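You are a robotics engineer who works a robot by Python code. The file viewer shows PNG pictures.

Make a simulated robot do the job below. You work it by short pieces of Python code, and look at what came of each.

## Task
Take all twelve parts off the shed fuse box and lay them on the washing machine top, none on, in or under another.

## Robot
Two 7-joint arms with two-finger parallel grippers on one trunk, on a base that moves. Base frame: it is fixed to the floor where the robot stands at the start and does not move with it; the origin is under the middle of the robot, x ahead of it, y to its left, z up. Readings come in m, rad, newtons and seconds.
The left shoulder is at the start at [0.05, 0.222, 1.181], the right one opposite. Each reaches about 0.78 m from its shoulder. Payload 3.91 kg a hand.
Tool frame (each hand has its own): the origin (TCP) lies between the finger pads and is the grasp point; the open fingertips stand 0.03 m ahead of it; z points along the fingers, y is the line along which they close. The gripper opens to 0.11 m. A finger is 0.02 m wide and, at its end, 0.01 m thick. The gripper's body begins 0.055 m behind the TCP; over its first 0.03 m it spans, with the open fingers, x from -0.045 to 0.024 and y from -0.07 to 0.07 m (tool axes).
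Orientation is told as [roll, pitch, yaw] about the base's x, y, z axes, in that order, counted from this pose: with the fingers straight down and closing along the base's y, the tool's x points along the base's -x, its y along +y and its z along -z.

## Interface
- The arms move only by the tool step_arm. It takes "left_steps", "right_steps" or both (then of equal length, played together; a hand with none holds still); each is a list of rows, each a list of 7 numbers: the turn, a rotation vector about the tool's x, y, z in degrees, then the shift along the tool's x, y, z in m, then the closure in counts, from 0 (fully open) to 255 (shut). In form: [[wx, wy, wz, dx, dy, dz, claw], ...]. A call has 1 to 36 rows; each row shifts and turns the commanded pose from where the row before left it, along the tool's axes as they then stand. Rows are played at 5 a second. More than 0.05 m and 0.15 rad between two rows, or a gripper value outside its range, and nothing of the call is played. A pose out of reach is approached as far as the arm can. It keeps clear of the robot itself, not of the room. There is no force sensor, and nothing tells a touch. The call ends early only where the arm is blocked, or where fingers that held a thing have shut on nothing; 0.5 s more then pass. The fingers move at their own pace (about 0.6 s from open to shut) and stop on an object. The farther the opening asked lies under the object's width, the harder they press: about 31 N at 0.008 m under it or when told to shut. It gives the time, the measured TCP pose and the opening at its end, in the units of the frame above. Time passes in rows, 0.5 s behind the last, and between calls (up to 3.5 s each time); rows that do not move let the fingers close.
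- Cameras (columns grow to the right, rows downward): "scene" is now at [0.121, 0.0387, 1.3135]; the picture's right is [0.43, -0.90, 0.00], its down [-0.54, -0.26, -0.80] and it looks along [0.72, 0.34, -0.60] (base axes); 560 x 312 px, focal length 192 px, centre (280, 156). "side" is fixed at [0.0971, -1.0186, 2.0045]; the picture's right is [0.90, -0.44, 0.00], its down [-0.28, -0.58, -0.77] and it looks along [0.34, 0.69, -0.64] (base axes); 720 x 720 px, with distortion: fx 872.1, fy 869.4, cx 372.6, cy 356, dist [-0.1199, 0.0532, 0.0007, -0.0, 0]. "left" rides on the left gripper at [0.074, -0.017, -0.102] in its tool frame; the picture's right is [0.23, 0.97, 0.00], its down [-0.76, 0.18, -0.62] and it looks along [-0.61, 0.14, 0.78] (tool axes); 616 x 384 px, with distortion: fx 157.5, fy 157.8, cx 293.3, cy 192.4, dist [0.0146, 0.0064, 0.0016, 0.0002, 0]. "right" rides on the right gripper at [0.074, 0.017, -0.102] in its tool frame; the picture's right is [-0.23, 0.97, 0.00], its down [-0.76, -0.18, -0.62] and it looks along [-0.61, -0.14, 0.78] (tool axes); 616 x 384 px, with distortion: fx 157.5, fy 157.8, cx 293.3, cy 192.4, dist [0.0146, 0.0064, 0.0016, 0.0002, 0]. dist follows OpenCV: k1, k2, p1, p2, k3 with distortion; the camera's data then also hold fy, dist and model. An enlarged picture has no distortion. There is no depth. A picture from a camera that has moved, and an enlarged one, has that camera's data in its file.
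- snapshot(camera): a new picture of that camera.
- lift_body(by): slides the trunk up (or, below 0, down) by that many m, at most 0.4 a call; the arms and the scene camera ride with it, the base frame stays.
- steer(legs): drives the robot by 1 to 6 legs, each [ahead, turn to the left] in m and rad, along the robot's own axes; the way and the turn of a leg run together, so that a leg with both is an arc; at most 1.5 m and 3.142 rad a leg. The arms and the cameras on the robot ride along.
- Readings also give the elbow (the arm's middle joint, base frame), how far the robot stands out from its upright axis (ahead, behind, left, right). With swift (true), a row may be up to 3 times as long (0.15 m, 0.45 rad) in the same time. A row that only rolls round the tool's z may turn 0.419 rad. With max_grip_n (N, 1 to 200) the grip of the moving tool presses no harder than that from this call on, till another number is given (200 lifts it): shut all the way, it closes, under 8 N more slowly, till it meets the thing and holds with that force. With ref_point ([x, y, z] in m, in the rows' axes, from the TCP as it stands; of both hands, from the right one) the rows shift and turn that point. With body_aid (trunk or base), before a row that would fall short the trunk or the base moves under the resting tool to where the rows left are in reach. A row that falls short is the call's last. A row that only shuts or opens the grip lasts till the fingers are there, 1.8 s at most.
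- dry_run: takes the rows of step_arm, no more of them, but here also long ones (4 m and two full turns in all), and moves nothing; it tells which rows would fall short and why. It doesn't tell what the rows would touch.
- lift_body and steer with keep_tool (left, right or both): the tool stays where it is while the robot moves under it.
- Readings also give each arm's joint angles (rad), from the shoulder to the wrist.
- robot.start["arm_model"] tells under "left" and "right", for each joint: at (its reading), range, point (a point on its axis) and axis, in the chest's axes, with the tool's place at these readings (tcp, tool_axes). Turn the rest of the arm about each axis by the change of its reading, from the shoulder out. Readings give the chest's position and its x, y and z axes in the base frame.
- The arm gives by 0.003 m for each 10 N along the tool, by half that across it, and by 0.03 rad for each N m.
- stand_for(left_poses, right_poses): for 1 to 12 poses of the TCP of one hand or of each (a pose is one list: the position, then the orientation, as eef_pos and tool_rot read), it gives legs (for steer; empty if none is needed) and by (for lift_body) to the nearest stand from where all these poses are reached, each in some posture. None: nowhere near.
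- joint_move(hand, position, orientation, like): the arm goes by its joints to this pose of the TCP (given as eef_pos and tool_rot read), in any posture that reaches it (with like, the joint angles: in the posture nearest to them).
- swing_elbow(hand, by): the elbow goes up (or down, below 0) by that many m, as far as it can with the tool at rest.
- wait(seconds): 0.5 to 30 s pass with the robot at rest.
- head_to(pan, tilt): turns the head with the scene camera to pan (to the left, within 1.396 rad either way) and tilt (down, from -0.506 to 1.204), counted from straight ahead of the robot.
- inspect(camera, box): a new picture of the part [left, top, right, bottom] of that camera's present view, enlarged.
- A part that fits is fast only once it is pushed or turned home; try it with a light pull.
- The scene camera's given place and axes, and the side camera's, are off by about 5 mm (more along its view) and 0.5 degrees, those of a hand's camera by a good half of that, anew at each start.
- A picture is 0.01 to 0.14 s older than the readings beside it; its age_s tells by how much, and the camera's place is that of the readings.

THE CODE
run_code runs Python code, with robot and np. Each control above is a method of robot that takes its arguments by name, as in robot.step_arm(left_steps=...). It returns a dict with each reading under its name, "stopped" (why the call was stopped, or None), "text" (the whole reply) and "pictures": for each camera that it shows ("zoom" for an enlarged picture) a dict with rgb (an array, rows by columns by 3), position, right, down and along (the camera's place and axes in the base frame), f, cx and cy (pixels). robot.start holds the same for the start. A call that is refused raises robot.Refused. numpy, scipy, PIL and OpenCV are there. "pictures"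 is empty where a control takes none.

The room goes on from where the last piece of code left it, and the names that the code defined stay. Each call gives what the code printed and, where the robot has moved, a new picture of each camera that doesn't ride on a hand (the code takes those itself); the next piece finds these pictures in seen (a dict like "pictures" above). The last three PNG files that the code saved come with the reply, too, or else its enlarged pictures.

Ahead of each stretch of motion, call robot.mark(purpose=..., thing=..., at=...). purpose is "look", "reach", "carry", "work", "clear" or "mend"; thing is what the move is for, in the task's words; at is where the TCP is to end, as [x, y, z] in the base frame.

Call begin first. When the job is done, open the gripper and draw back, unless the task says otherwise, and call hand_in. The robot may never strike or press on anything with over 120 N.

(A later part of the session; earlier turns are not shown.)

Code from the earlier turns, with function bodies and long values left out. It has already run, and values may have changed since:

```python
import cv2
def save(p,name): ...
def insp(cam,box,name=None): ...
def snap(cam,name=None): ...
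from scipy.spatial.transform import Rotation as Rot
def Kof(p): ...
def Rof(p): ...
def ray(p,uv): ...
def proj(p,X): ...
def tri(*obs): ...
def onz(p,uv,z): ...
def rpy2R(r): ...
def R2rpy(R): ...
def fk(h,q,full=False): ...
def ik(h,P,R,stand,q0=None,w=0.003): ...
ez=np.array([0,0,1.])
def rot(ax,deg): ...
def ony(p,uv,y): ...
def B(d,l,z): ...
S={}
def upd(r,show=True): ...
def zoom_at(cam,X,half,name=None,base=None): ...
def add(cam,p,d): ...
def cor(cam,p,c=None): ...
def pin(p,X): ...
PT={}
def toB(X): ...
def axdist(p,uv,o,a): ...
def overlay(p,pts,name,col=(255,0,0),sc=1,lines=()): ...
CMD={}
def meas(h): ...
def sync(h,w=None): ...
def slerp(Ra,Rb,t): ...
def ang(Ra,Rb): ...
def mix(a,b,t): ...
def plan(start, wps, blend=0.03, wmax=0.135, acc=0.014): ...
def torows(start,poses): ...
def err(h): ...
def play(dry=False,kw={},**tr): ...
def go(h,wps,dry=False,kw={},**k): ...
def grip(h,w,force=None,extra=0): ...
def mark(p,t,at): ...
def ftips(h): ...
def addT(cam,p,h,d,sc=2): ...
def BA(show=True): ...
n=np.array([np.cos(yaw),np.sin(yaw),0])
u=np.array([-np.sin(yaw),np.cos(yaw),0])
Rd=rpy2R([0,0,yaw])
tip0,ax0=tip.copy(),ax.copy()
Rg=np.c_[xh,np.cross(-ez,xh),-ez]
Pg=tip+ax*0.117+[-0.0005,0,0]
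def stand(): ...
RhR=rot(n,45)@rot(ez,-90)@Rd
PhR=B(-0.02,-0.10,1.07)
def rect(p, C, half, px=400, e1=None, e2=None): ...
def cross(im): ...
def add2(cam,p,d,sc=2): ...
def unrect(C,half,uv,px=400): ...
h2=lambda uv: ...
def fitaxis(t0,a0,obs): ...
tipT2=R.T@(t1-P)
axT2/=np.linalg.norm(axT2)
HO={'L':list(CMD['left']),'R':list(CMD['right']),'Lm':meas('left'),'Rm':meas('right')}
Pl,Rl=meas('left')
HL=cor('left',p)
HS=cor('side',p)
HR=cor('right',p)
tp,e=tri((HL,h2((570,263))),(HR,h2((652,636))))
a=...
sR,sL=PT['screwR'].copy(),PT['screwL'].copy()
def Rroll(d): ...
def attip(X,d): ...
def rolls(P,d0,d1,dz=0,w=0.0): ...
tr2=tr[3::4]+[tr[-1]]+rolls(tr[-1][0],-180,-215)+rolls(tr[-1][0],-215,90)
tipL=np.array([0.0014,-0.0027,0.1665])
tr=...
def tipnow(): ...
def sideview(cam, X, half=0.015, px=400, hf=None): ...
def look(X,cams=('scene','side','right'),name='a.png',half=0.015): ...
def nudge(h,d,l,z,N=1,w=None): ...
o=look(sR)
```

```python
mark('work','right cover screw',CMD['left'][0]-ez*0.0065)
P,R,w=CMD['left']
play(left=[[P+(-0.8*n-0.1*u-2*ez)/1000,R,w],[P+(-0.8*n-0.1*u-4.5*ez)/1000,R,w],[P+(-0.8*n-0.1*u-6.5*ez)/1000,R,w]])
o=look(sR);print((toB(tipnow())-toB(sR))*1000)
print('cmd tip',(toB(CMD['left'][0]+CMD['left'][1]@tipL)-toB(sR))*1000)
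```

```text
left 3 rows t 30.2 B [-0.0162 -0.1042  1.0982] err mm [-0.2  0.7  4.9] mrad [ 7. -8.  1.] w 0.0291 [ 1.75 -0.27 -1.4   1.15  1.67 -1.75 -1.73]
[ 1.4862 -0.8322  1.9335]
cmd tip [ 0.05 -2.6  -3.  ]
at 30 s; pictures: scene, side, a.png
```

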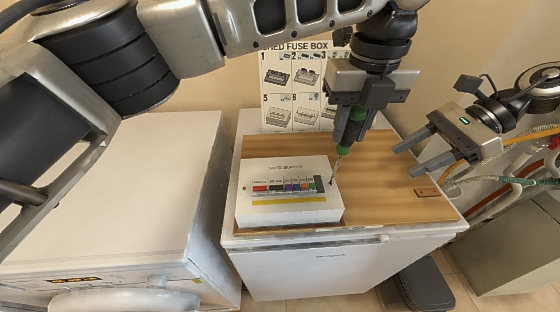

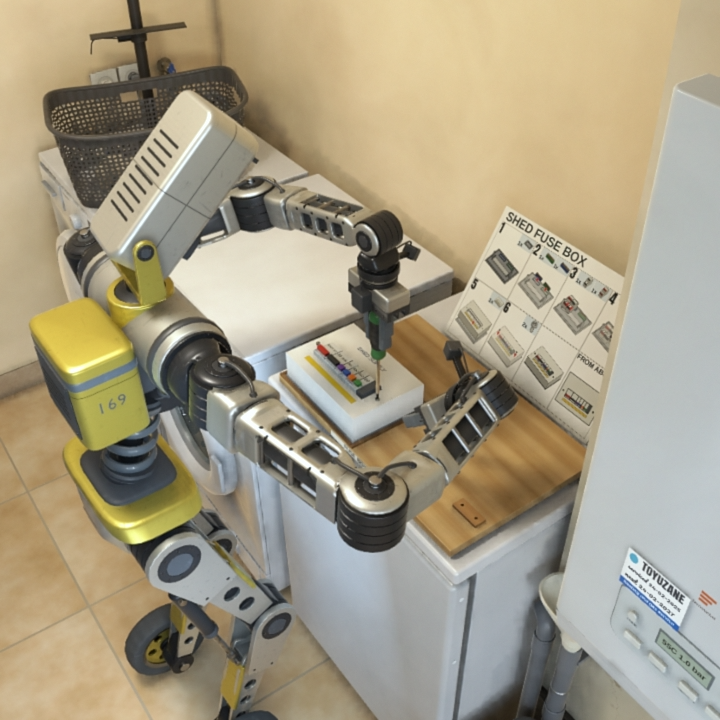

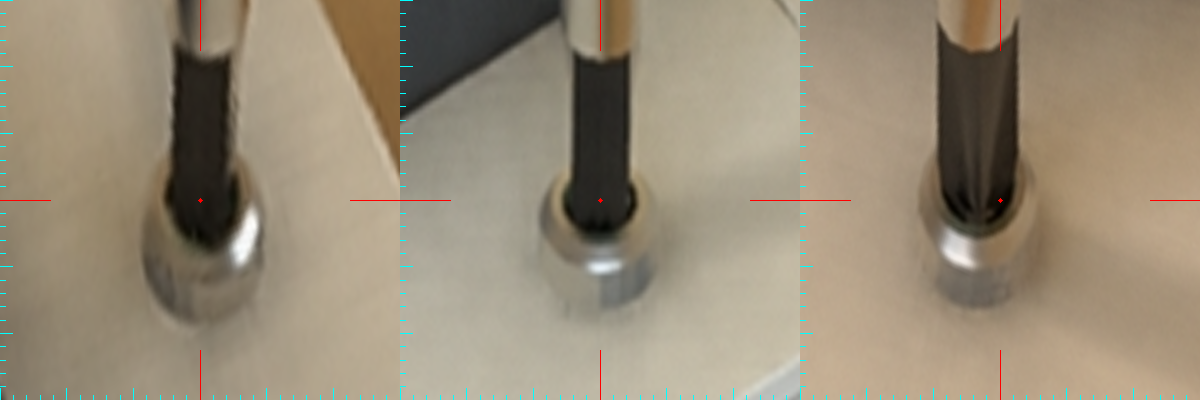

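```python
tipL=np.array([0.0014,-0.0027,0.1705])
def ctip(): return CMD['left'][0]+CMD['left'][1]@tipL
def turn(X0,X1,d0,d1,step=20):
    N=int(np.ceil(abs(d1-d0)/step))+1
    f=np.cumsum(np.r_[0.5,np.ones(N-2),0.5]);f/=f[-1]
    return [[attip(X0+(X1-X0)*t,d0+(d1-d0)*t),Rroll(d0+(d1-d0)*t),0.0] for t in f]
CR=ctip()
try:
    play(left=turn(CR,CR+ez*0.0008,-180,55));STEP=20
except robot.Refused as e:
    print('refused',e);STEP=8.4
    play(left=turn(CR,CR+ez*0.0008,-180,55,STEP))
o=look(sR);print((toB(tipnow())-toB(sR))*1000,'cmd',(toB(ctip())-toB(sR))*1000)
```

```text
left 13 rows t 33.2 B [-0.0166 -0.097   1.0969] err mm [-0.8  2.4  2.8] mrad [ 5. -3. -2.] w 0.029 [ 1.89 -0.23 -1.59  1.18  1.9  -1.6   2.35]
[ 0.2253  0.7775 -3.4104] cmd [ 0.05 -2.6  -6.2 ]
at 33 s; pictures: scene, side, a.png
```

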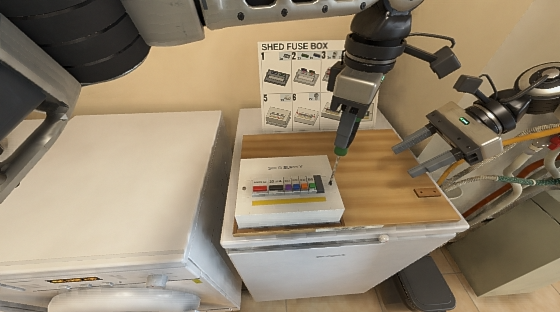

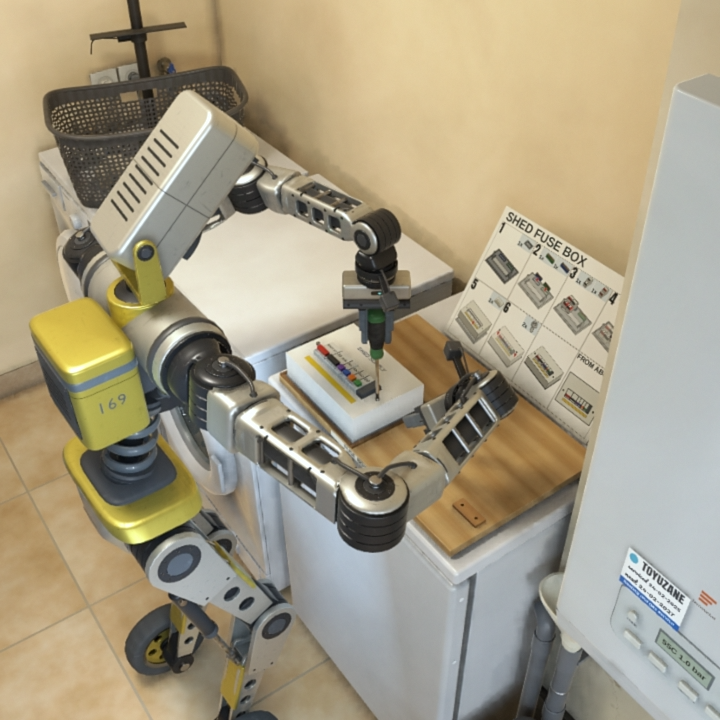

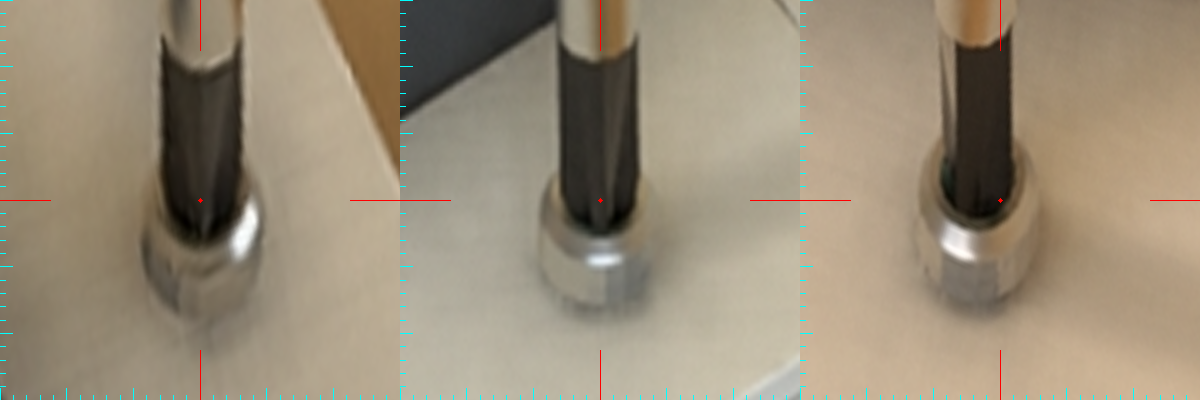

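```python
X=ctip()
tr=[[attip(X+ez*0.005,55),Rroll(55),0.0],[attip(X+ez*0.0095,55),Rroll(55),0.0]]+turn(X+ez*0.0105,X+ez*0.008,55,-215,23)
play(left=tr)
o=look(sR);print((toB(tipnow())-toB(sR))*1000,'cmd',(toB(ctip())-toB(sR))*1000)
```

```text
left 15 rows t 36.7 B [-0.0181 -0.1021  1.1029] err mm [-0.9  1.5  0.8] mrad [ 3. -5. -2.] w 0.029 [ 1.77 -0.26 -1.41  1.17  1.7  -1.75 -2.34]
[ 0.3437 -0.5699  2.6156] cmd [ 0.05 -2.6   1.8 ]
at 37 s; pictures: scene, side, a.png
```

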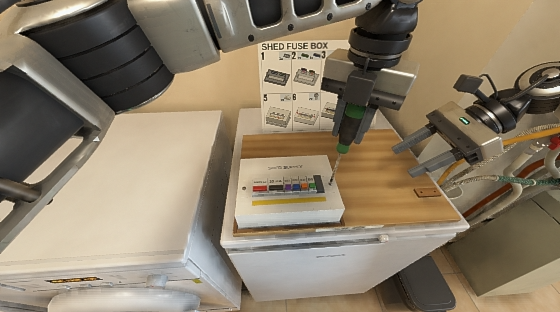

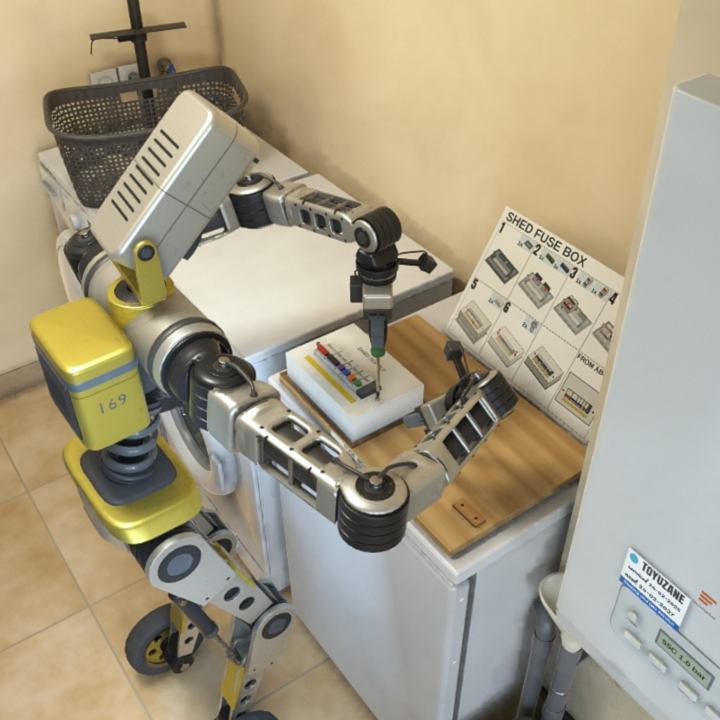

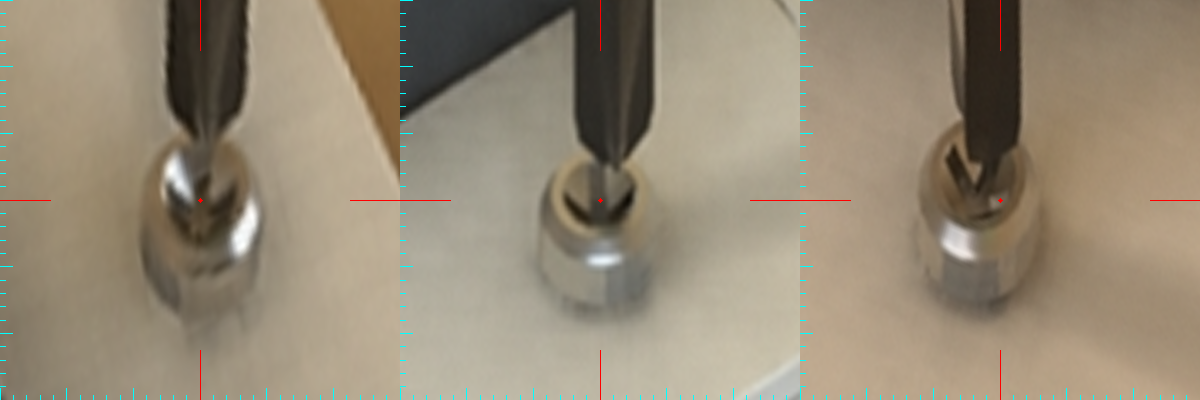

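```python
def tp(X,d): return [attip(X,d),Rroll(d),0.0]
def stroke(C,rise,d0=-219,d1=55,dz=0.00055,push=-0.0064,back=True,dnext=None):
    X=C+ez*(push+rise);Y=X+ez*dz
    tr=[tp(X+ez*0.0045,d0),tp(X+ez*0.0018,d0),tp(X,d0)]+turn(X,Y,d0,d1,21.5)
    play(left=tr); e=err('left')[0][2]
    im=sideview('side',C0+ez*0.003,0.015,300)[0] if CAMV=='side' else sideview(CAMV,C0+ez*0.003,0.015,300)[0]
    if back:
        play(left=[tp(Y+ez*0.005,d1),tp(Y+ez*0.0095,d1)]+turn(Y+ez*0.0105,Y+ez*0.008,d1,d0 if dnext is None else dnext,23))
    return im
CAMV='side';C0=sR
CR=sR+(-0.6*n-1.8*u)/1000;rise=0.0004;ims=[]
for k in range(2):
    a=stroke(CR,rise);rise+=0.00055
    ims.append(np.hstack([a]+[sideview(c,sR+ez*0.003,0.015,300)[0] for c in('scene','side','right')]))
save(np.vstack(ims),'a.png')
```

```text
left 17 rows t 40.4 B [-0.0181 -0.0974  1.0983] err mm [-1.5  1.2  3.4] mrad [-0. -5. -7.] w 0.029 [ 1.94 -0.23 -1.64  1.2   1.96 -1.56  2.33]
left 15 rows t 43.8 B [-0.0179 -0.1012  1.1025] err mm [ 0.   1.6 -0.4] mrad [ 2. -2. -2.] w 0.029 [ 1.76 -0.25 -1.4   1.18  1.7  -1.75 -2.4 ]
left 17 rows t 47.6 B [-0.0168 -0.0983  1.0972] err mm [-0.1  0.5  1.8] mrad [ 1. -6.  0.] w 0.029 [ 1.94 -0.23 -1.64  1.2   1.95 -1.56  2.34]
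left 15 rows t 51.0 B [-0.02   -0.1014  1.1039] err mm [-2.   1.   0.5] mrad [ 5. -5. -5.] w 0.029 [ 1.74 -0.26 -1.38  1.18  1.66 -1.77 -2.4 ]
at 51 s; pictures: scene, side, a.png
```

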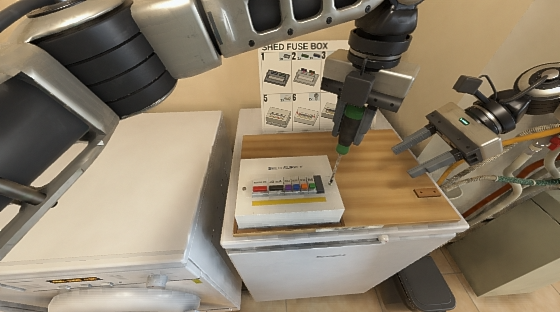

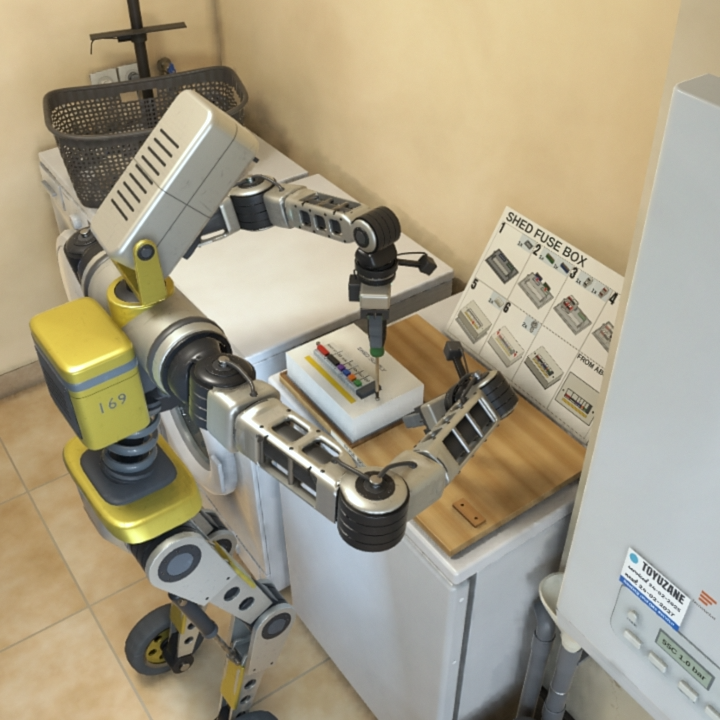

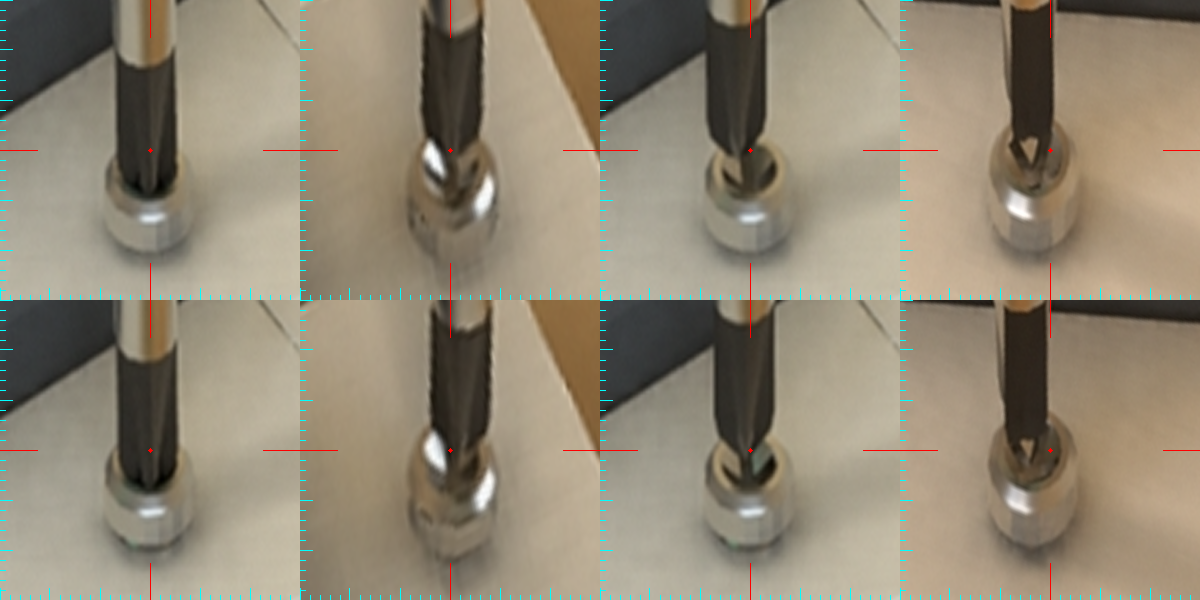

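```python
TEM=ims[-1][196:256,100:200].copy()
def measure(im,tem=None,r0=0.00175,y0=196):
    m=cv2.matchTemplate(im,TEM if tem is None else tem,cv2.TM_CCOEFF_NORMED);_,sc,_,(x,y)=cv2.minMaxLoc(m)
    return r0+(y0-y)/10000,(x-100)/10,sc
print(measure(ims[0][:,:300]),measure(ims[0][:,600:900]),measure(ims[1][:,600:900]))
def windback(d0=-217,d1=55):
    Y=ctip();play(left=[tp(Y+ez*0.005,d1),tp(Y+ez*0.0095,d1)]+turn(Y+ez*0.0105,Y+ez*0.0085,d1,d0,23))
rise=0.00175;CR=sR+(-0.3*n-2.0*u)/1000
def run(nst):
    global rise
    ims=[]
    for k in range(nst):
        a=stroke(CR,rise,d0=-217,dz=0.0006,back=False);m=measure(a);print('  seated',m)
        ok=m[2]>0.75 and abs(m[0]-rise-0.0006)<0.00025
        if ok:
            rise=m[0];windback();b=sideview('side',C0+ez*0.003,0.015,300)[0];m2=measure(b);print('  lifted',m2)
            ok=m2[2]>0.7 and abs(m2[0]-rise)<0.0003
        else: b=sideview('scene',C0+ez*0.003,0.015,300)[0]
        ims.append(np.vstack([a,b]))
        if not ok: print('changed');break
    save(np.hstack(ims),'a.png')
run(4)
```

```text
(0.00115, 0.0, 0.9509549736976624) (0.00115, 0.0, 0.9553828835487366) (0.00175, 0.0, 0.995856523513794)
left 17 rows t 54.7 B [-0.0175 -0.0977  1.0987] err mm [-1.2  1.1  2.4] mrad [-3. -7.  1.] w 0.029 [ 1.91 -0.22 -1.61  1.2   1.92 -1.58  2.35]
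  seated (0.0022500000000000003, 0.0, 0.9287680387496948)
left 15 rows t 58.3 B [-0.0192 -0.1018  1.1025] err mm [-1.5  1.  -2.3] mrad [ 4.  0. -3.] w 0.029 [ 1.74 -0.26 -1.37  1.17  1.66 -1.78 -2.37]
  lifted (0.00235, 0.0, 0.9242107272148132)
left 17 rows t 62.1 B [-0.0181 -0.0962  1.0989] err mm [-2.   2.5  2.1] mrad [ -8. -11.   0.] w 0.029 [ 1.89 -0.22 -1.58  1.21  1.89 -1.6   2.36]
  seated (0.00285, 0.0, 0.8608052730560303)
left 15 rows t 65.4 B [-0.0184 -0.1005  1.1026] err mm [-1.   2.4 -2.7] mrad [ 2. -3. -3.] w 0.029 [ 1.77 -0.25 -1.42  1.18  1.71 -1.74 -2.37]
  lifted (0.00295, 0.0, 0.8616407513618469)
left 17 rows t 69.2 B [-0.0172 -0.098   1.0984] err mm [-0.8  0.9  1. ] mrad [-1. -6. -3.] w 0.029 [ 2.   -0.23 -1.72  1.19  2.05 -1.5   2.31]
  seated (0.00335, -0.3, 0.8122219443321228)
left 15 rows t 72.7 B [-0.0188 -0.1016  1.1023] err mm [-1.2  1.2 -3.6] mrad [ 1. -4. -3.] w 0.029 [ 1.77 -0.25 -1.41  1.18  1.7  -1.75 -2.37]
  lifted (0.00335, 0.0, 0.8065444827079773)
left 17 rows t 76.5 B [-0.0155 -0.0962  1.0989] err mm [0.5 2.9 1. ] mrad [-2. -7. -2.] w 0.029 [ 1.98 -0.23 -1.69  1.19  2.02 -1.52  2.32]
  seated (0.00345, -0.2, 0.8155755400657654)
changed
at 76 s; pictures: scene, side, a.png
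```

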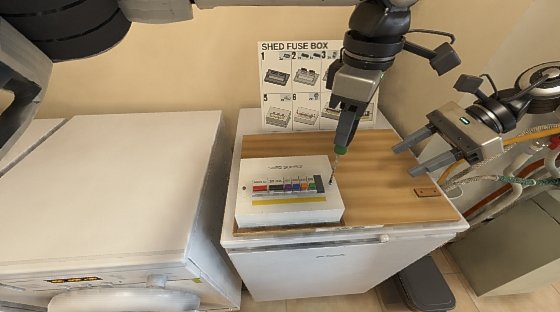

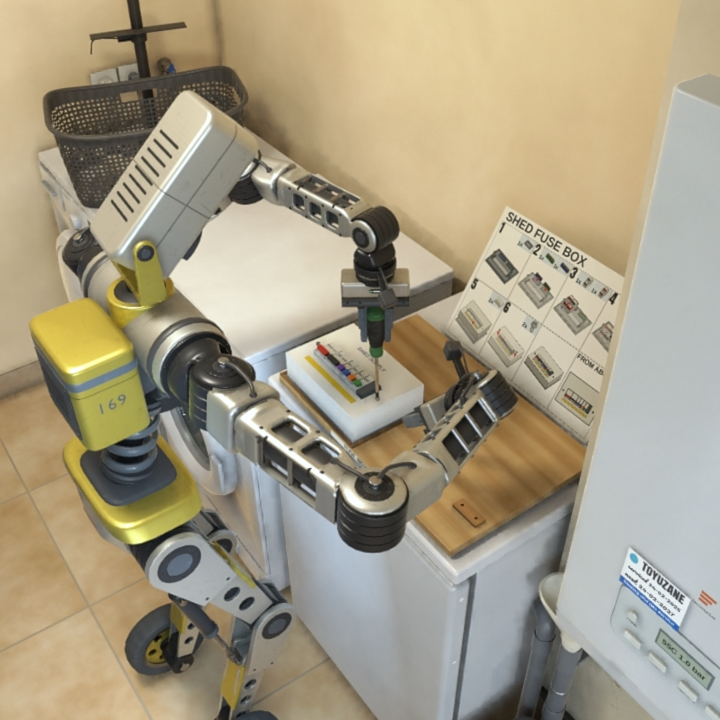

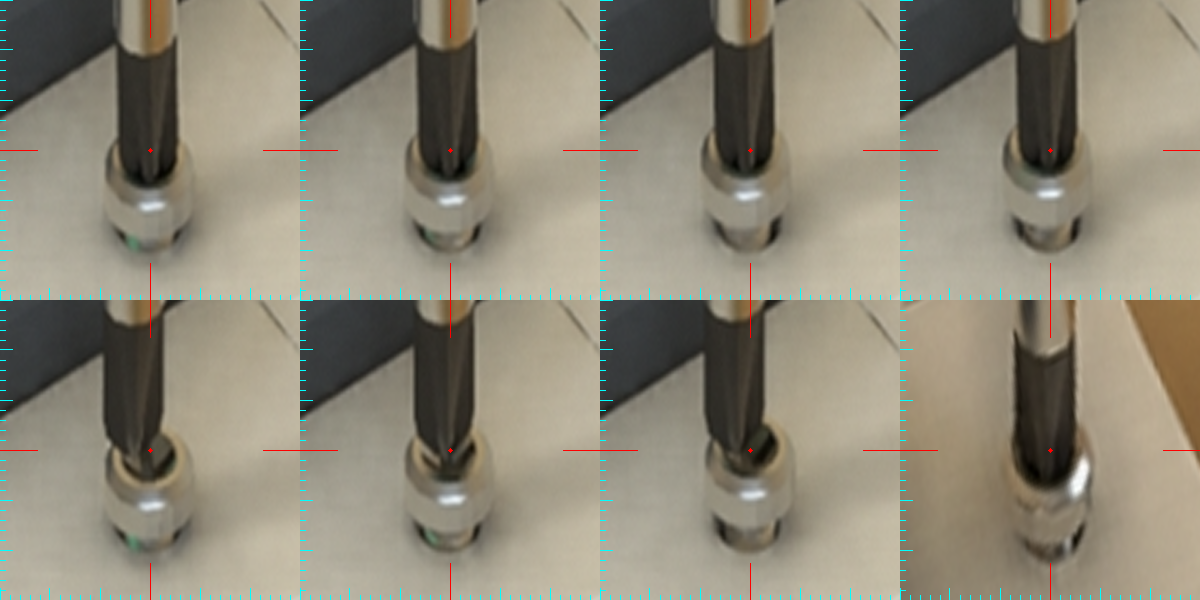

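```python
def torows(start,poses,ret=False):
    rows=[];P,R=np.array(start[0]),start[1]
    for b in poses:
        w=np.round(np.degrees(Rot.from_matrix(R.T@b[1]).as_rotvec()),2);d=np.round(R.T@(b[0]-P),4)
        rows.append([float(x) for x in np.r_[w,d,round(float(np.clip(255*(1-b[2]/0.11),0,255)))]])
        P=P+R@d;R=R@Rot.from_rotvec(np.radians(w)).as_matrix()
    return (rows,[P,R,poses[-1][2]]) if ret else rows
def play(dry=False,kw={},**tr):
    N=max(len(v) for v in tr.values())
    tr={h:v+[v[-1]]*(N-len(v)) for h,v in tr.items()}
    if dry:
        print(N,'rows',robot.dry_run(**{h+'_steps':torows(CMD[h],v[::-1][::int(np.ceil(N/36))][::-1]) for h,v in tr.items()})['text']);return
    for i in range(0,N,36):
        rr={h:torows(CMD[h],v[i:i+36],True) for h,v in tr.items()}
        r=upd(robot.step_arm(**{h+'_steps':x[0] for h,x in rr.items()},**kw),False)
        for h in tr: CMD[h]=rr[h][1]
        if r['stopped']: print('STOPPED',r['text']);raise RuntimeError('stopped')
    for h in tr:
        e=err(h);print(h,N,'rows t',r['t'],'B',toB(meas(h)[0]),'err mm',(e[0]*1000).round(1),'mrad',(e[1]*1000).round(0),'w',S[h+'_width'],np.round(S[h+'_joint angles'],2))
    return r
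CMD['left'][0]=CMD['left'][0]+np.array([-1.2,1.5,-4.2])/1000
CMD['left'][1]=Rot.from_rotvec([0.003,-0.003,-0.003]).as_matrix()@CMD['left'][1]
Y=ctip()
mark('clear','right cover screw',attip(Y+ez*0.022,55))
go('left',[(attip(Y+ez*0.022,55),Rroll(55),None,0.01)])
a=sideview('side',sR+ez*0.003,0.015,300)[0];m=measure(a);print(m);save(a,'b.png')
assert m[2]>0.7 and abs(m[0]-0.0034)<0.001
mark('reach','left cover screw',attip(sL+ez*0.005,-180))
wp=[(attip(sR+ez*0.04+u*0.01,25),Rroll(25),None,0.03),(attip((sR+sL)/2+ez*0.045,-60),Rroll(-60),None,0.03),(attip(sL+ez*0.04,-150),Rroll(-150),None,0.03),(attip(sL+ez*0.005,-180),Rroll(-180),None,0.02)]
go('left',wp,blend=0.015,wmax=0.145)
o=look(sL,('scene','side','left'));print([(x[1]@n,x[1]@u) for x in o],(toB(tipnow())-toB(sL))*1000)
```

```text
left 3 rows t 77.4 B [-0.018  -0.0951  1.1157] err mm [-1.4  1.6  0. ] mrad [ 7.  0. -2.] w 0.029 [ 2.   -0.23 -1.66  1.17  2.03 -1.57  2.3 ]
(0.00335, -0.2, 0.807075023651123)
left 31 rows t 84.0 B [-0.0171  0.0985  1.1056] err mm [-1.   1.   0.3] mrad [ 2.  2. -1.] w 0.029 [ 1.76  0.42 -1.41  1.79  1.79 -1.76 -1.77]
[(np.float64(0.2421519906138648), np.float64(-0.9702383281656847)), (np.float64(0.8588248301934797), np.float64(-0.5122693735166497)), (np.float64(-0.16952473615569963), np.float64(0.9855259326021516))] [-1.1137  1.5263  5.2456]
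at 84 s; pictures: scene, side, b.png, a.png
```

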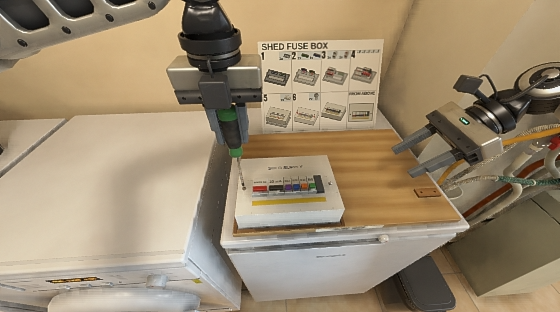

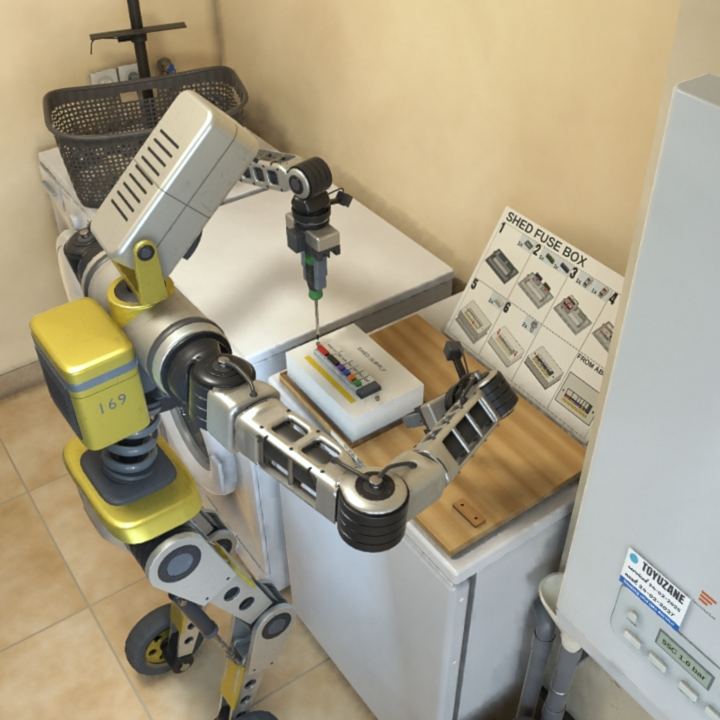

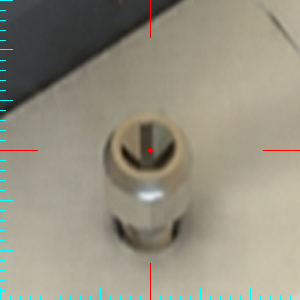

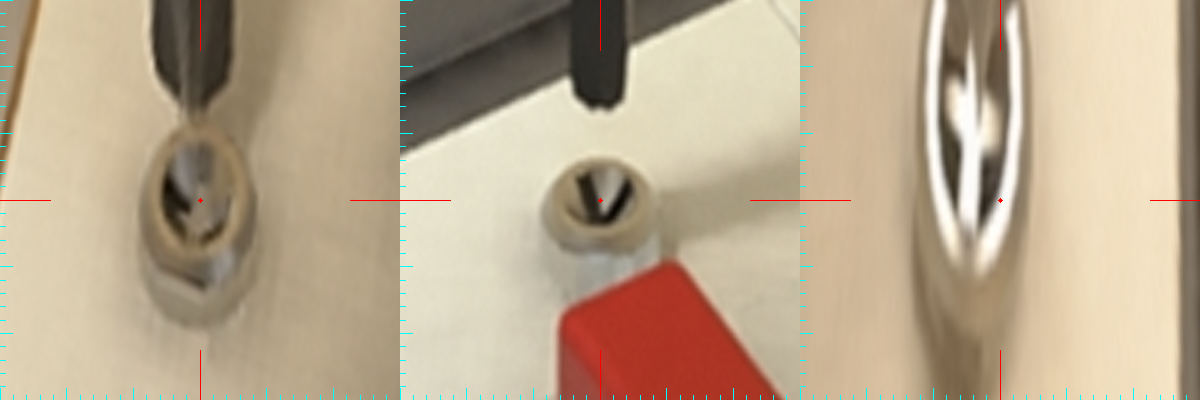

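```python
C0=sL;CL=sL+(-0.15*n-0.55*u)/1000
a0=sideview('side',sL+ez*0.003,0.015,300)[0]
X=CL-ez*0.0079
mark('work','left cover screw',attip(X,55))
play(left=[tp(X+ez*0.009,-180),tp(X+ez*0.005,-180),tp(X+ez*0.002,-180),tp(X,-180)]+turn(X,X+ez*0.0005,-180,55))
r1_=[a0]+[sideview(c,sL+ez*0.003,0.015,300)[0] for c in('side','scene')]
windback()
r2_=[a0]+[sideview(c,sL+ez*0.003,0.015,300)[0] for c in('side','scene')]
save(np.vstack([np.hstack(r1_),np.hstack(r2_)]),'a.png')
```

```text
left 17 rows t 87.8 B [-0.0164  0.1028  1.0964] err mm [0.  0.6 3.5] mrad [-4. -8. -2.] w 0.029 [ 2.02  0.44 -1.74  1.82  1.96 -1.49  2.26]
left 15 rows t 91.2 B [-0.0182  0.1     1.1009] err mm [-0.6  1.7 -0.5] mrad [ 1.  1. -7.] w 0.029 [ 1.75  0.43 -1.41  1.8   1.78 -1.76 -2.41]
at 91 s; pictures: scene, side, a.png
```

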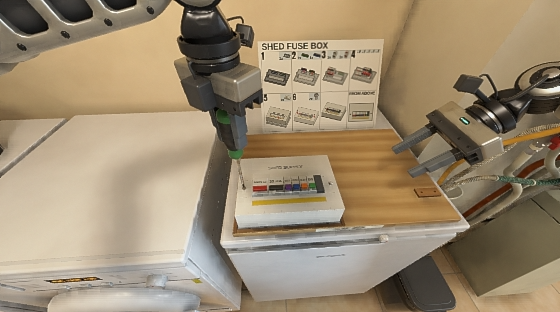

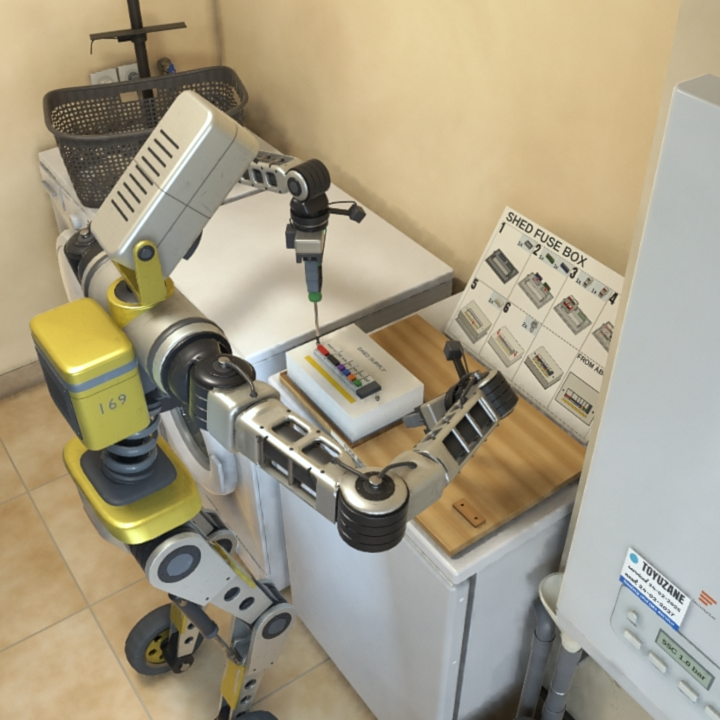

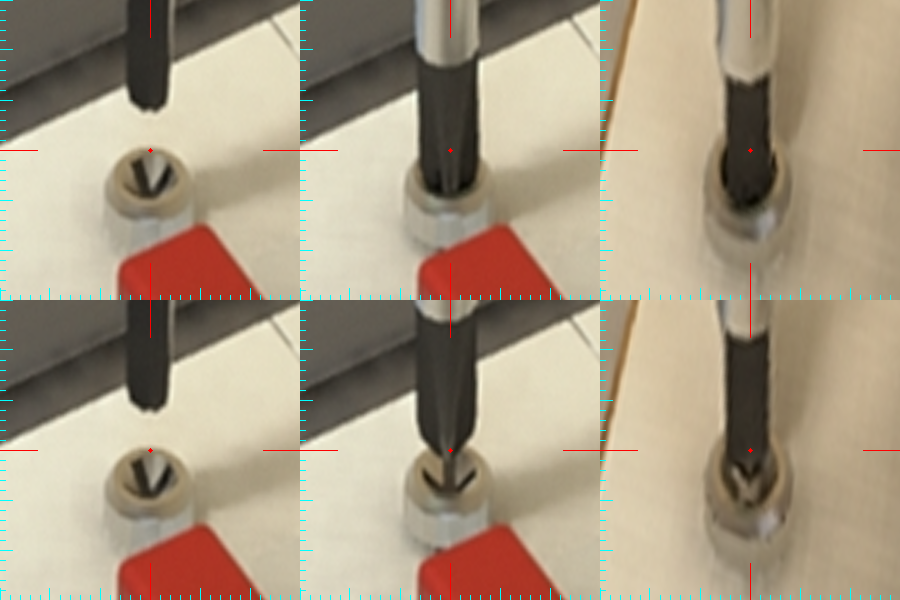

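```python
TEML=r1_[1][178:220,100:200].copy()
rise=0.0005;ims=[]
for k in range(5):
    a=stroke(CL,rise,d0=-217,dz=0.0006,push=-0.0079,back=False);m=measure(a,TEML,0.0005,178);print('  seated',m)
    ims.append(a)
    ok=m[2]>0.75 and abs(m[0]-rise-0.0006)<0.00025
    if not ok: print('changed');break
    rise=m[0]
    if k<4: windback()
save(np.hstack(ims),'a.png')
```

```text
left 17 rows t 94.9 B [-0.0169  0.1037  1.0976] err mm [-0.6  1.4  4.1] mrad [-5. -6. -6.] w 0.029 [ 2.1   0.42 -1.83  1.81  2.03 -1.43  2.22]
  seated (0.0010999999999999998, 0.0, 0.994012176990509)
left 15 rows t 98.3 B [-0.0181  0.099   1.1032] err mm [-0.3  0.8  1.2] mrad [ 5.  3. -4.] w 0.029 [ 1.74  0.42 -1.39  1.8   1.78 -1.78 -2.4 ]
left 17 rows t 102.1 B [-0.0153  0.1041  1.098 ] err mm [0.9 2.1 3.9] mrad [-5. -5. -5.] w 0.029 [ 2.06  0.43 -1.79  1.81  2.   -1.46  2.23]
  seated (0.0017, 0.0, 0.9894117116928101)
left 15 rows t 105.7 B [-0.0183  0.0991  1.1025] err mm [-0.5  0.9 -0.1] mrad [ 5. -0. -5.] w 0.029 [ 1.71  0.41 -1.37  1.8   1.76 -1.8  -2.4 ]
left 17 rows t 109.6 B [-0.0163  0.1015  1.0985] err mm [ 0.3 -0.6  3.8] mrad [-1. -6. -7.] w 0.029 [ 2.03  0.43 -1.75  1.81  1.97 -1.5   2.25]
  seated (0.0023, 0.0, 0.9871228933334351)
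left 15 rows t 113.0 B [-0.017   0.0993  1.1033] err mm [0.7 1.3 0.1] mrad [-0. -1. -7.] w 0.029 [ 1.74  0.42 -1.4   1.8   1.78 -1.77 -2.41]
left 17 rows t 116.8 B [-0.0164  0.103   1.0985] err mm [0.1 0.8 3.2] mrad [-3. -6. -8.] w 0.029 [ 2.11  0.42 -1.84  1.81  2.04 -1.43  2.21]
  seated (0.0029, 0.0, 0.9840658903121948)
left 15 rows t 120.1 B [-0.0181  0.0999  1.1033] err mm [-0.5  1.7 -0.5] mrad [2. 0. 3.] w 0.029 [ 1.72  0.42 -1.38  1.8   1.77 -1.79 -2.4 ]
left 17 rows t 123.9 B [-0.0155  0.1037  1.099 ] err mm [0.7 1.7 3.1] mrad [-5. -3. -3.] w 0.029 [ 2.07  0.43 -1.8   1.81  2.01 -1.46  2.23]
  seated (0.0033, -0.3, 0.9694969058036804)
at 124 s; pictures: scene, side, a.png
```

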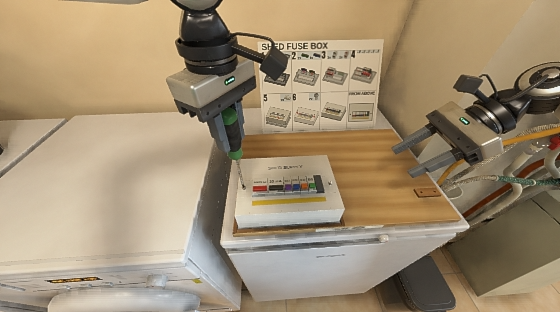

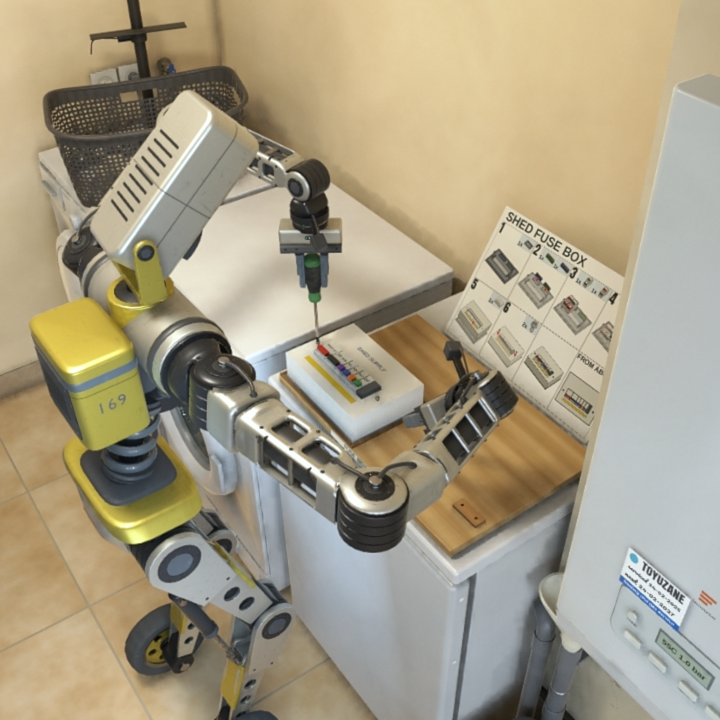

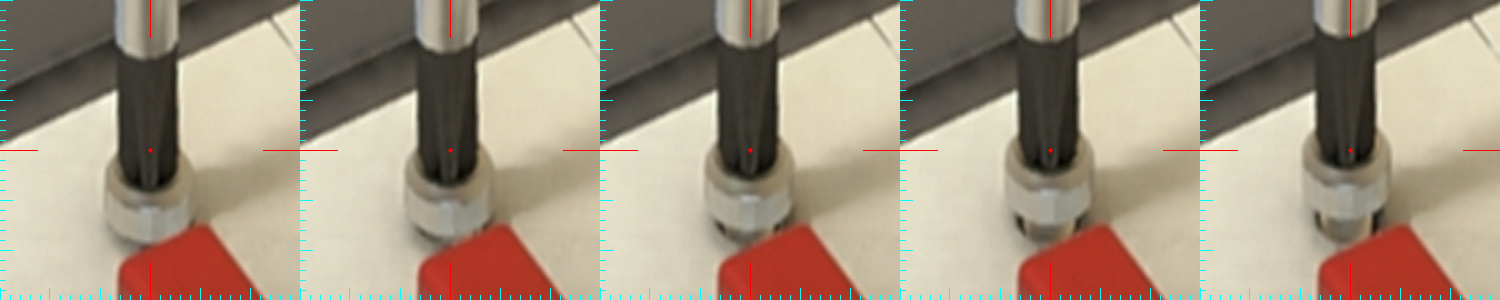

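```python
Y=ctip()
mark('carry','screwdriver',HO['L'][0])
trL=plan(CMD['left'],[(attip(Y+ez*0.012,55),None,None,0.007),(attip(Y+ez*0.055,55),None,None,0.03),(HO['Lm'][0],HO['Lm'][1],None,0.035)],blend=0.02)
trR=plan(CMD['right'],[(PhR-RhR[:,2]*0.06-RhR[:,0]*0.008,RhR,0.055,0.025)])
trR=[CMD['right']]*(len(trL)-len(trR))+trR
play(left=trL,right=trR)
Pl,Rl=meas('left');tipL[2]=0.168;axL=np.array([-0.007,0.02,-1]);axL/=np.linalg.norm(axL)
t2=Pl+Rl@tipL;a2=Rl@axL;pts=[t2+a2*s for s in np.arange(0,0.201,0.02)]
print(RhR.T@(t2-PhR),RhR.T@a2,tipT2,axT2)
overlay(cor('scene',zoom_at('scene',pts[4],100)),pts,'a.png',sc=2)
overlay(cor('right',zoom_at('right',pts[6],130)),pts,'b.png',sc=1)
```

```text
left 13 rows t 127.0 B [-0.0172 -0.0516  1.0956] err mm [ 0.8  1.1 -0.4] mrad [ 2.  7. -4.] w 0.029 [ 1.71  0.36 -1.54  1.8   1.85 -0.91  1.37]
right 13 rows t 127.0 B [-0.0195 -0.1489  1.1078] err mm [ 0.7 -0.8  1. ] mrad [-2.  2. -5.] w 0.0549 [ 1.64  1.3  -1.44  2.01 -0.88  1.21 -0.87]
[-0.1156  0.0005  0.0236] [ 0.9991  0.0126 -0.0414] [-0.1159  0.0003  0.0244] [ 0.9983 -0.004  -0.0584]
at 127 s; pictures: scene, side, a.png, b.png
```

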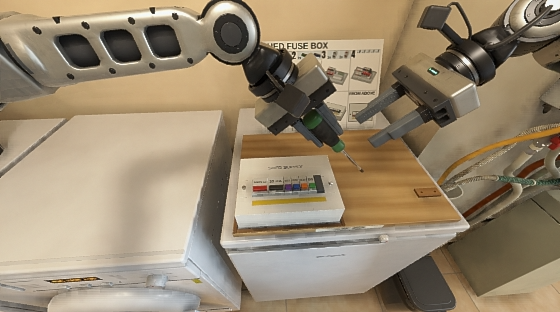

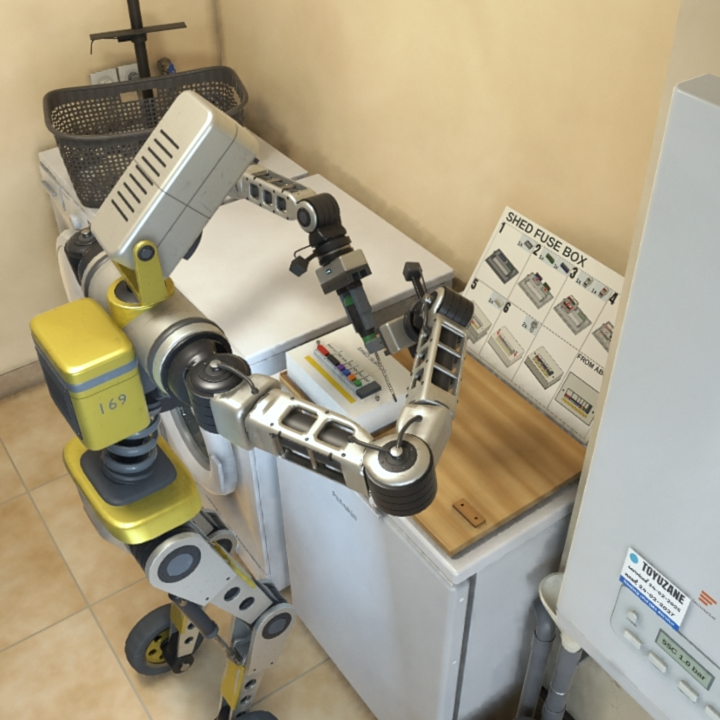

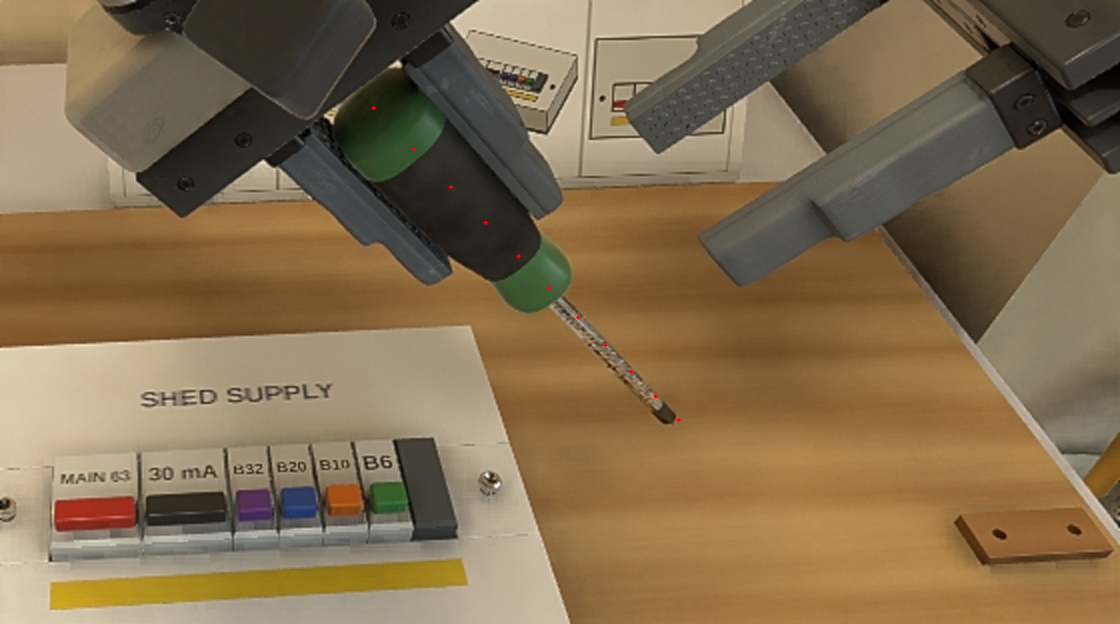

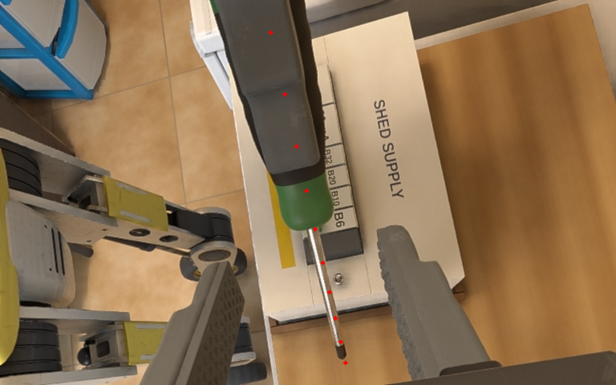

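```python
mark('reach','screwdriver',PhR)
go('right',[(PhR+RhR[:,1]*0.0008,RhR,0.048,0.025)])
grip('right',0.0)
assert 0.024<S['right_width']<0.029
mark('clear','screwdriver',HO['Lm'][0]-HO['Lm'][1][:,2]*0.08)
grip('left',0.055)
RL=Rroll(-90)
Pb=HO['Lm'][0]-HO['Lm'][1][:,2]*0.085
go('left',[(Pb,None,None,0.03)])
P,R=meas('right')
p=zoom_at('scene',P,100);overlay(cor('scene',p),[P+R@(tipT2+axT2*s) for s in np.arange(0,0.201,0.02)],'a.png',sc=2)
p=zoom_at('side',P,80);overlay(cor('side',p),[P+R@(tipT2+axT2*s) for s in np.arange(0,0.201,0.02)],'b.png')
```

```text
right 5 rows t 128.3 B [-0.0199 -0.1025  1.0701] err mm [-0.2 -2.6  0.1] mrad [-3.  1. -2.] w 0.0491 [ 1.57  1.2  -1.48  2.07 -1.    1.04 -0.78]
right 1 rows t 129.0 B [-0.0198 -0.1024  1.0699] err mm [-0.1 -2.5 -0.1] mrad [-3.  1. -2.] w 0.0263 [ 1.57  1.2  -1.48  2.07 -1.    1.04 -0.78]
left 1 rows t 129.6 B [-0.0174 -0.0517  1.0954] err mm [ 0.6  1.  -0.6] mrad [ 2. -3. -5.] w 0.0548 [ 1.71  0.36 -1.54  1.81  1.84 -0.9   1.37]
left 5 rows t 130.9 B [-0.0178  0.0063  1.1605] err mm [0.1 2.5 1. ] mrad [ 2. -3. -5.] w 0.0548 [ 1.78  0.52 -1.41  1.85  2.   -1.07  1.3 ]
at 131 s; pictures: scene, side, a.png, b.png
```

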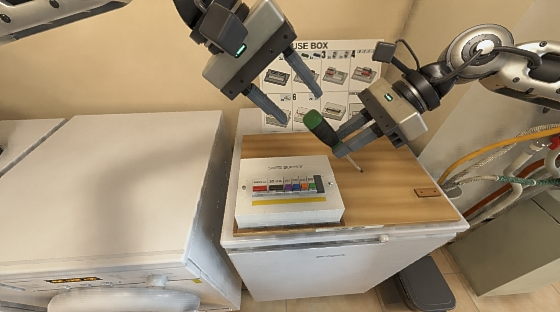

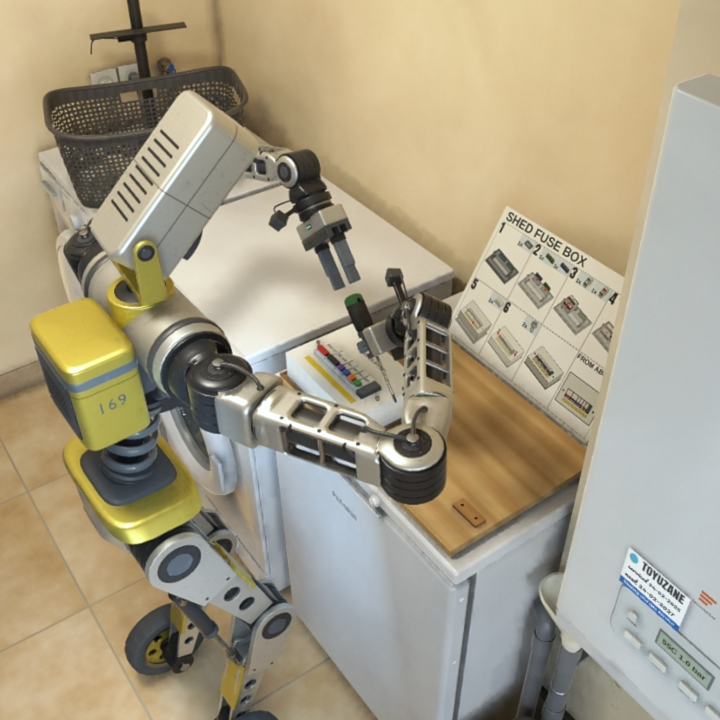

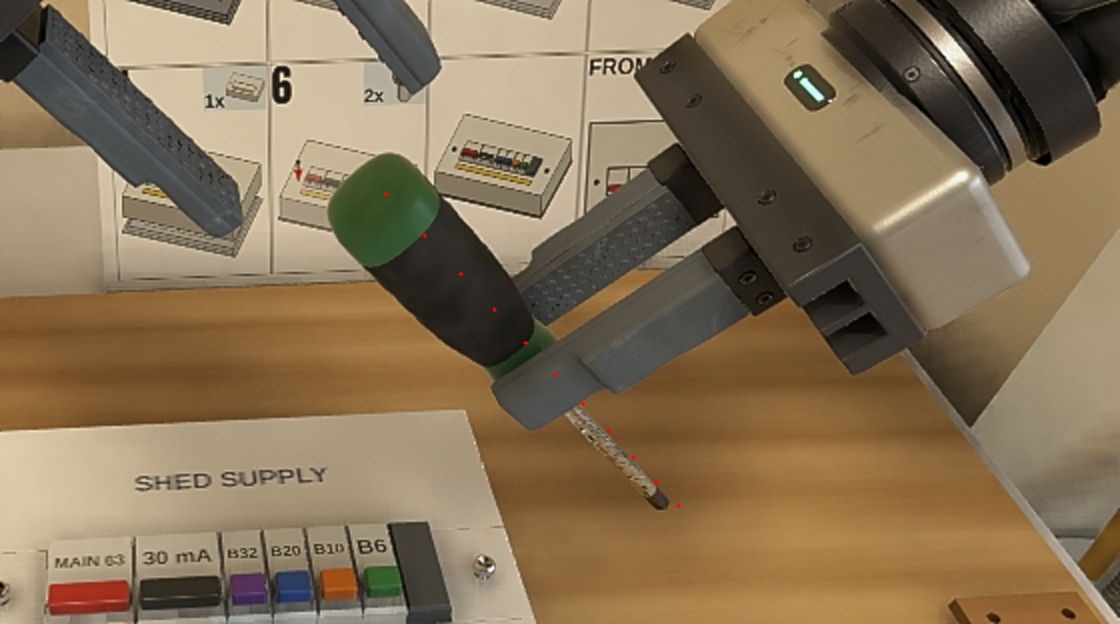

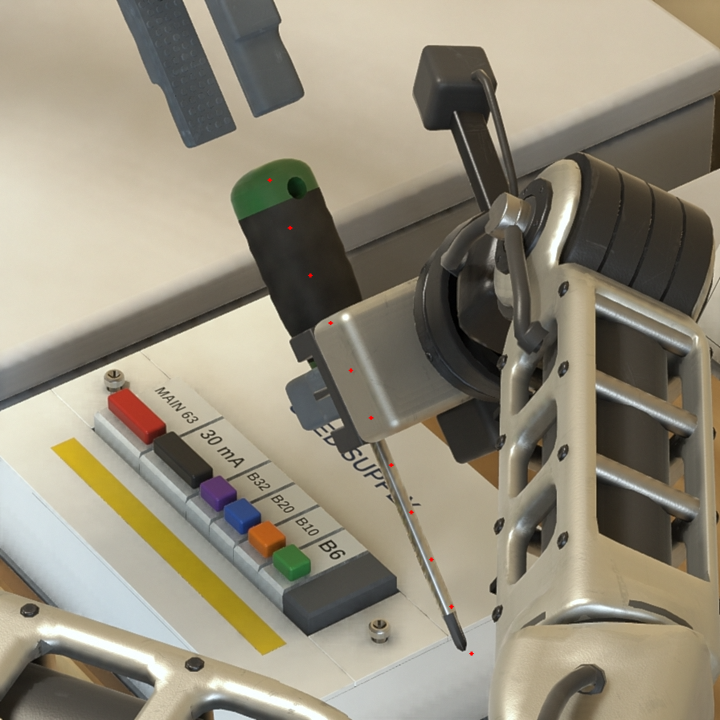

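```python
Pput=Pg+ez*0.0018;Rput=rot(n,-1.3)@Rg
gL=sL+u*0.004;gL[2]=0.9585
mark('carry','screwdriver',Pput)
trR=plan(CMD['right'],[(Pput+ez*0.09,Rput,None,0.035),(Pput+ez*0.012,None,None,0.03),(Pput,None,None,0.006)])
trL=[CMD['left']]*2+plan(CMD['left'],[(gL+ez*0.09,RL,0.03,0.035),(gL+ez*0.025,None,0.024,0.025)])
play(left=trL,right=trR)
p=zoom_at('scene',Pg,55);overlay(cor('scene',p),[tip0+ax0*s for s in np.arange(0,0.201,0.02)],'a.png')
hd=sL+ez*0.0033
Pl,Rl=meas('left')
p=cor('left',zoom_at('left',hd,60));overlay(p,[hd,Pl+Rl@[-0.004,0,(Pl-hd)[2]]],'b.png',sc=2);lsc=p
```

```text
left 19 rows t 135.1 B [-0.0164  0.1064  0.9826] err mm [-1.8  2.1 -0.9] mrad [ 3.  5. -4.] w 0.0248 [ 1.62  0.46 -1.65  1.88  1.6  -1.51 -0.2 ]
right 19 rows t 135.1 B [-0.0634 -0.2499  0.8988] err mm [-0.6 -0.2  0.5] mrad [-0. -1. -1.] w 0.0263 [ 1.44  1.29 -1.77  2.18 -1.81  1.34 -0.6 ]
at 135 s; pictures: scene, side, a.png, b.png
```

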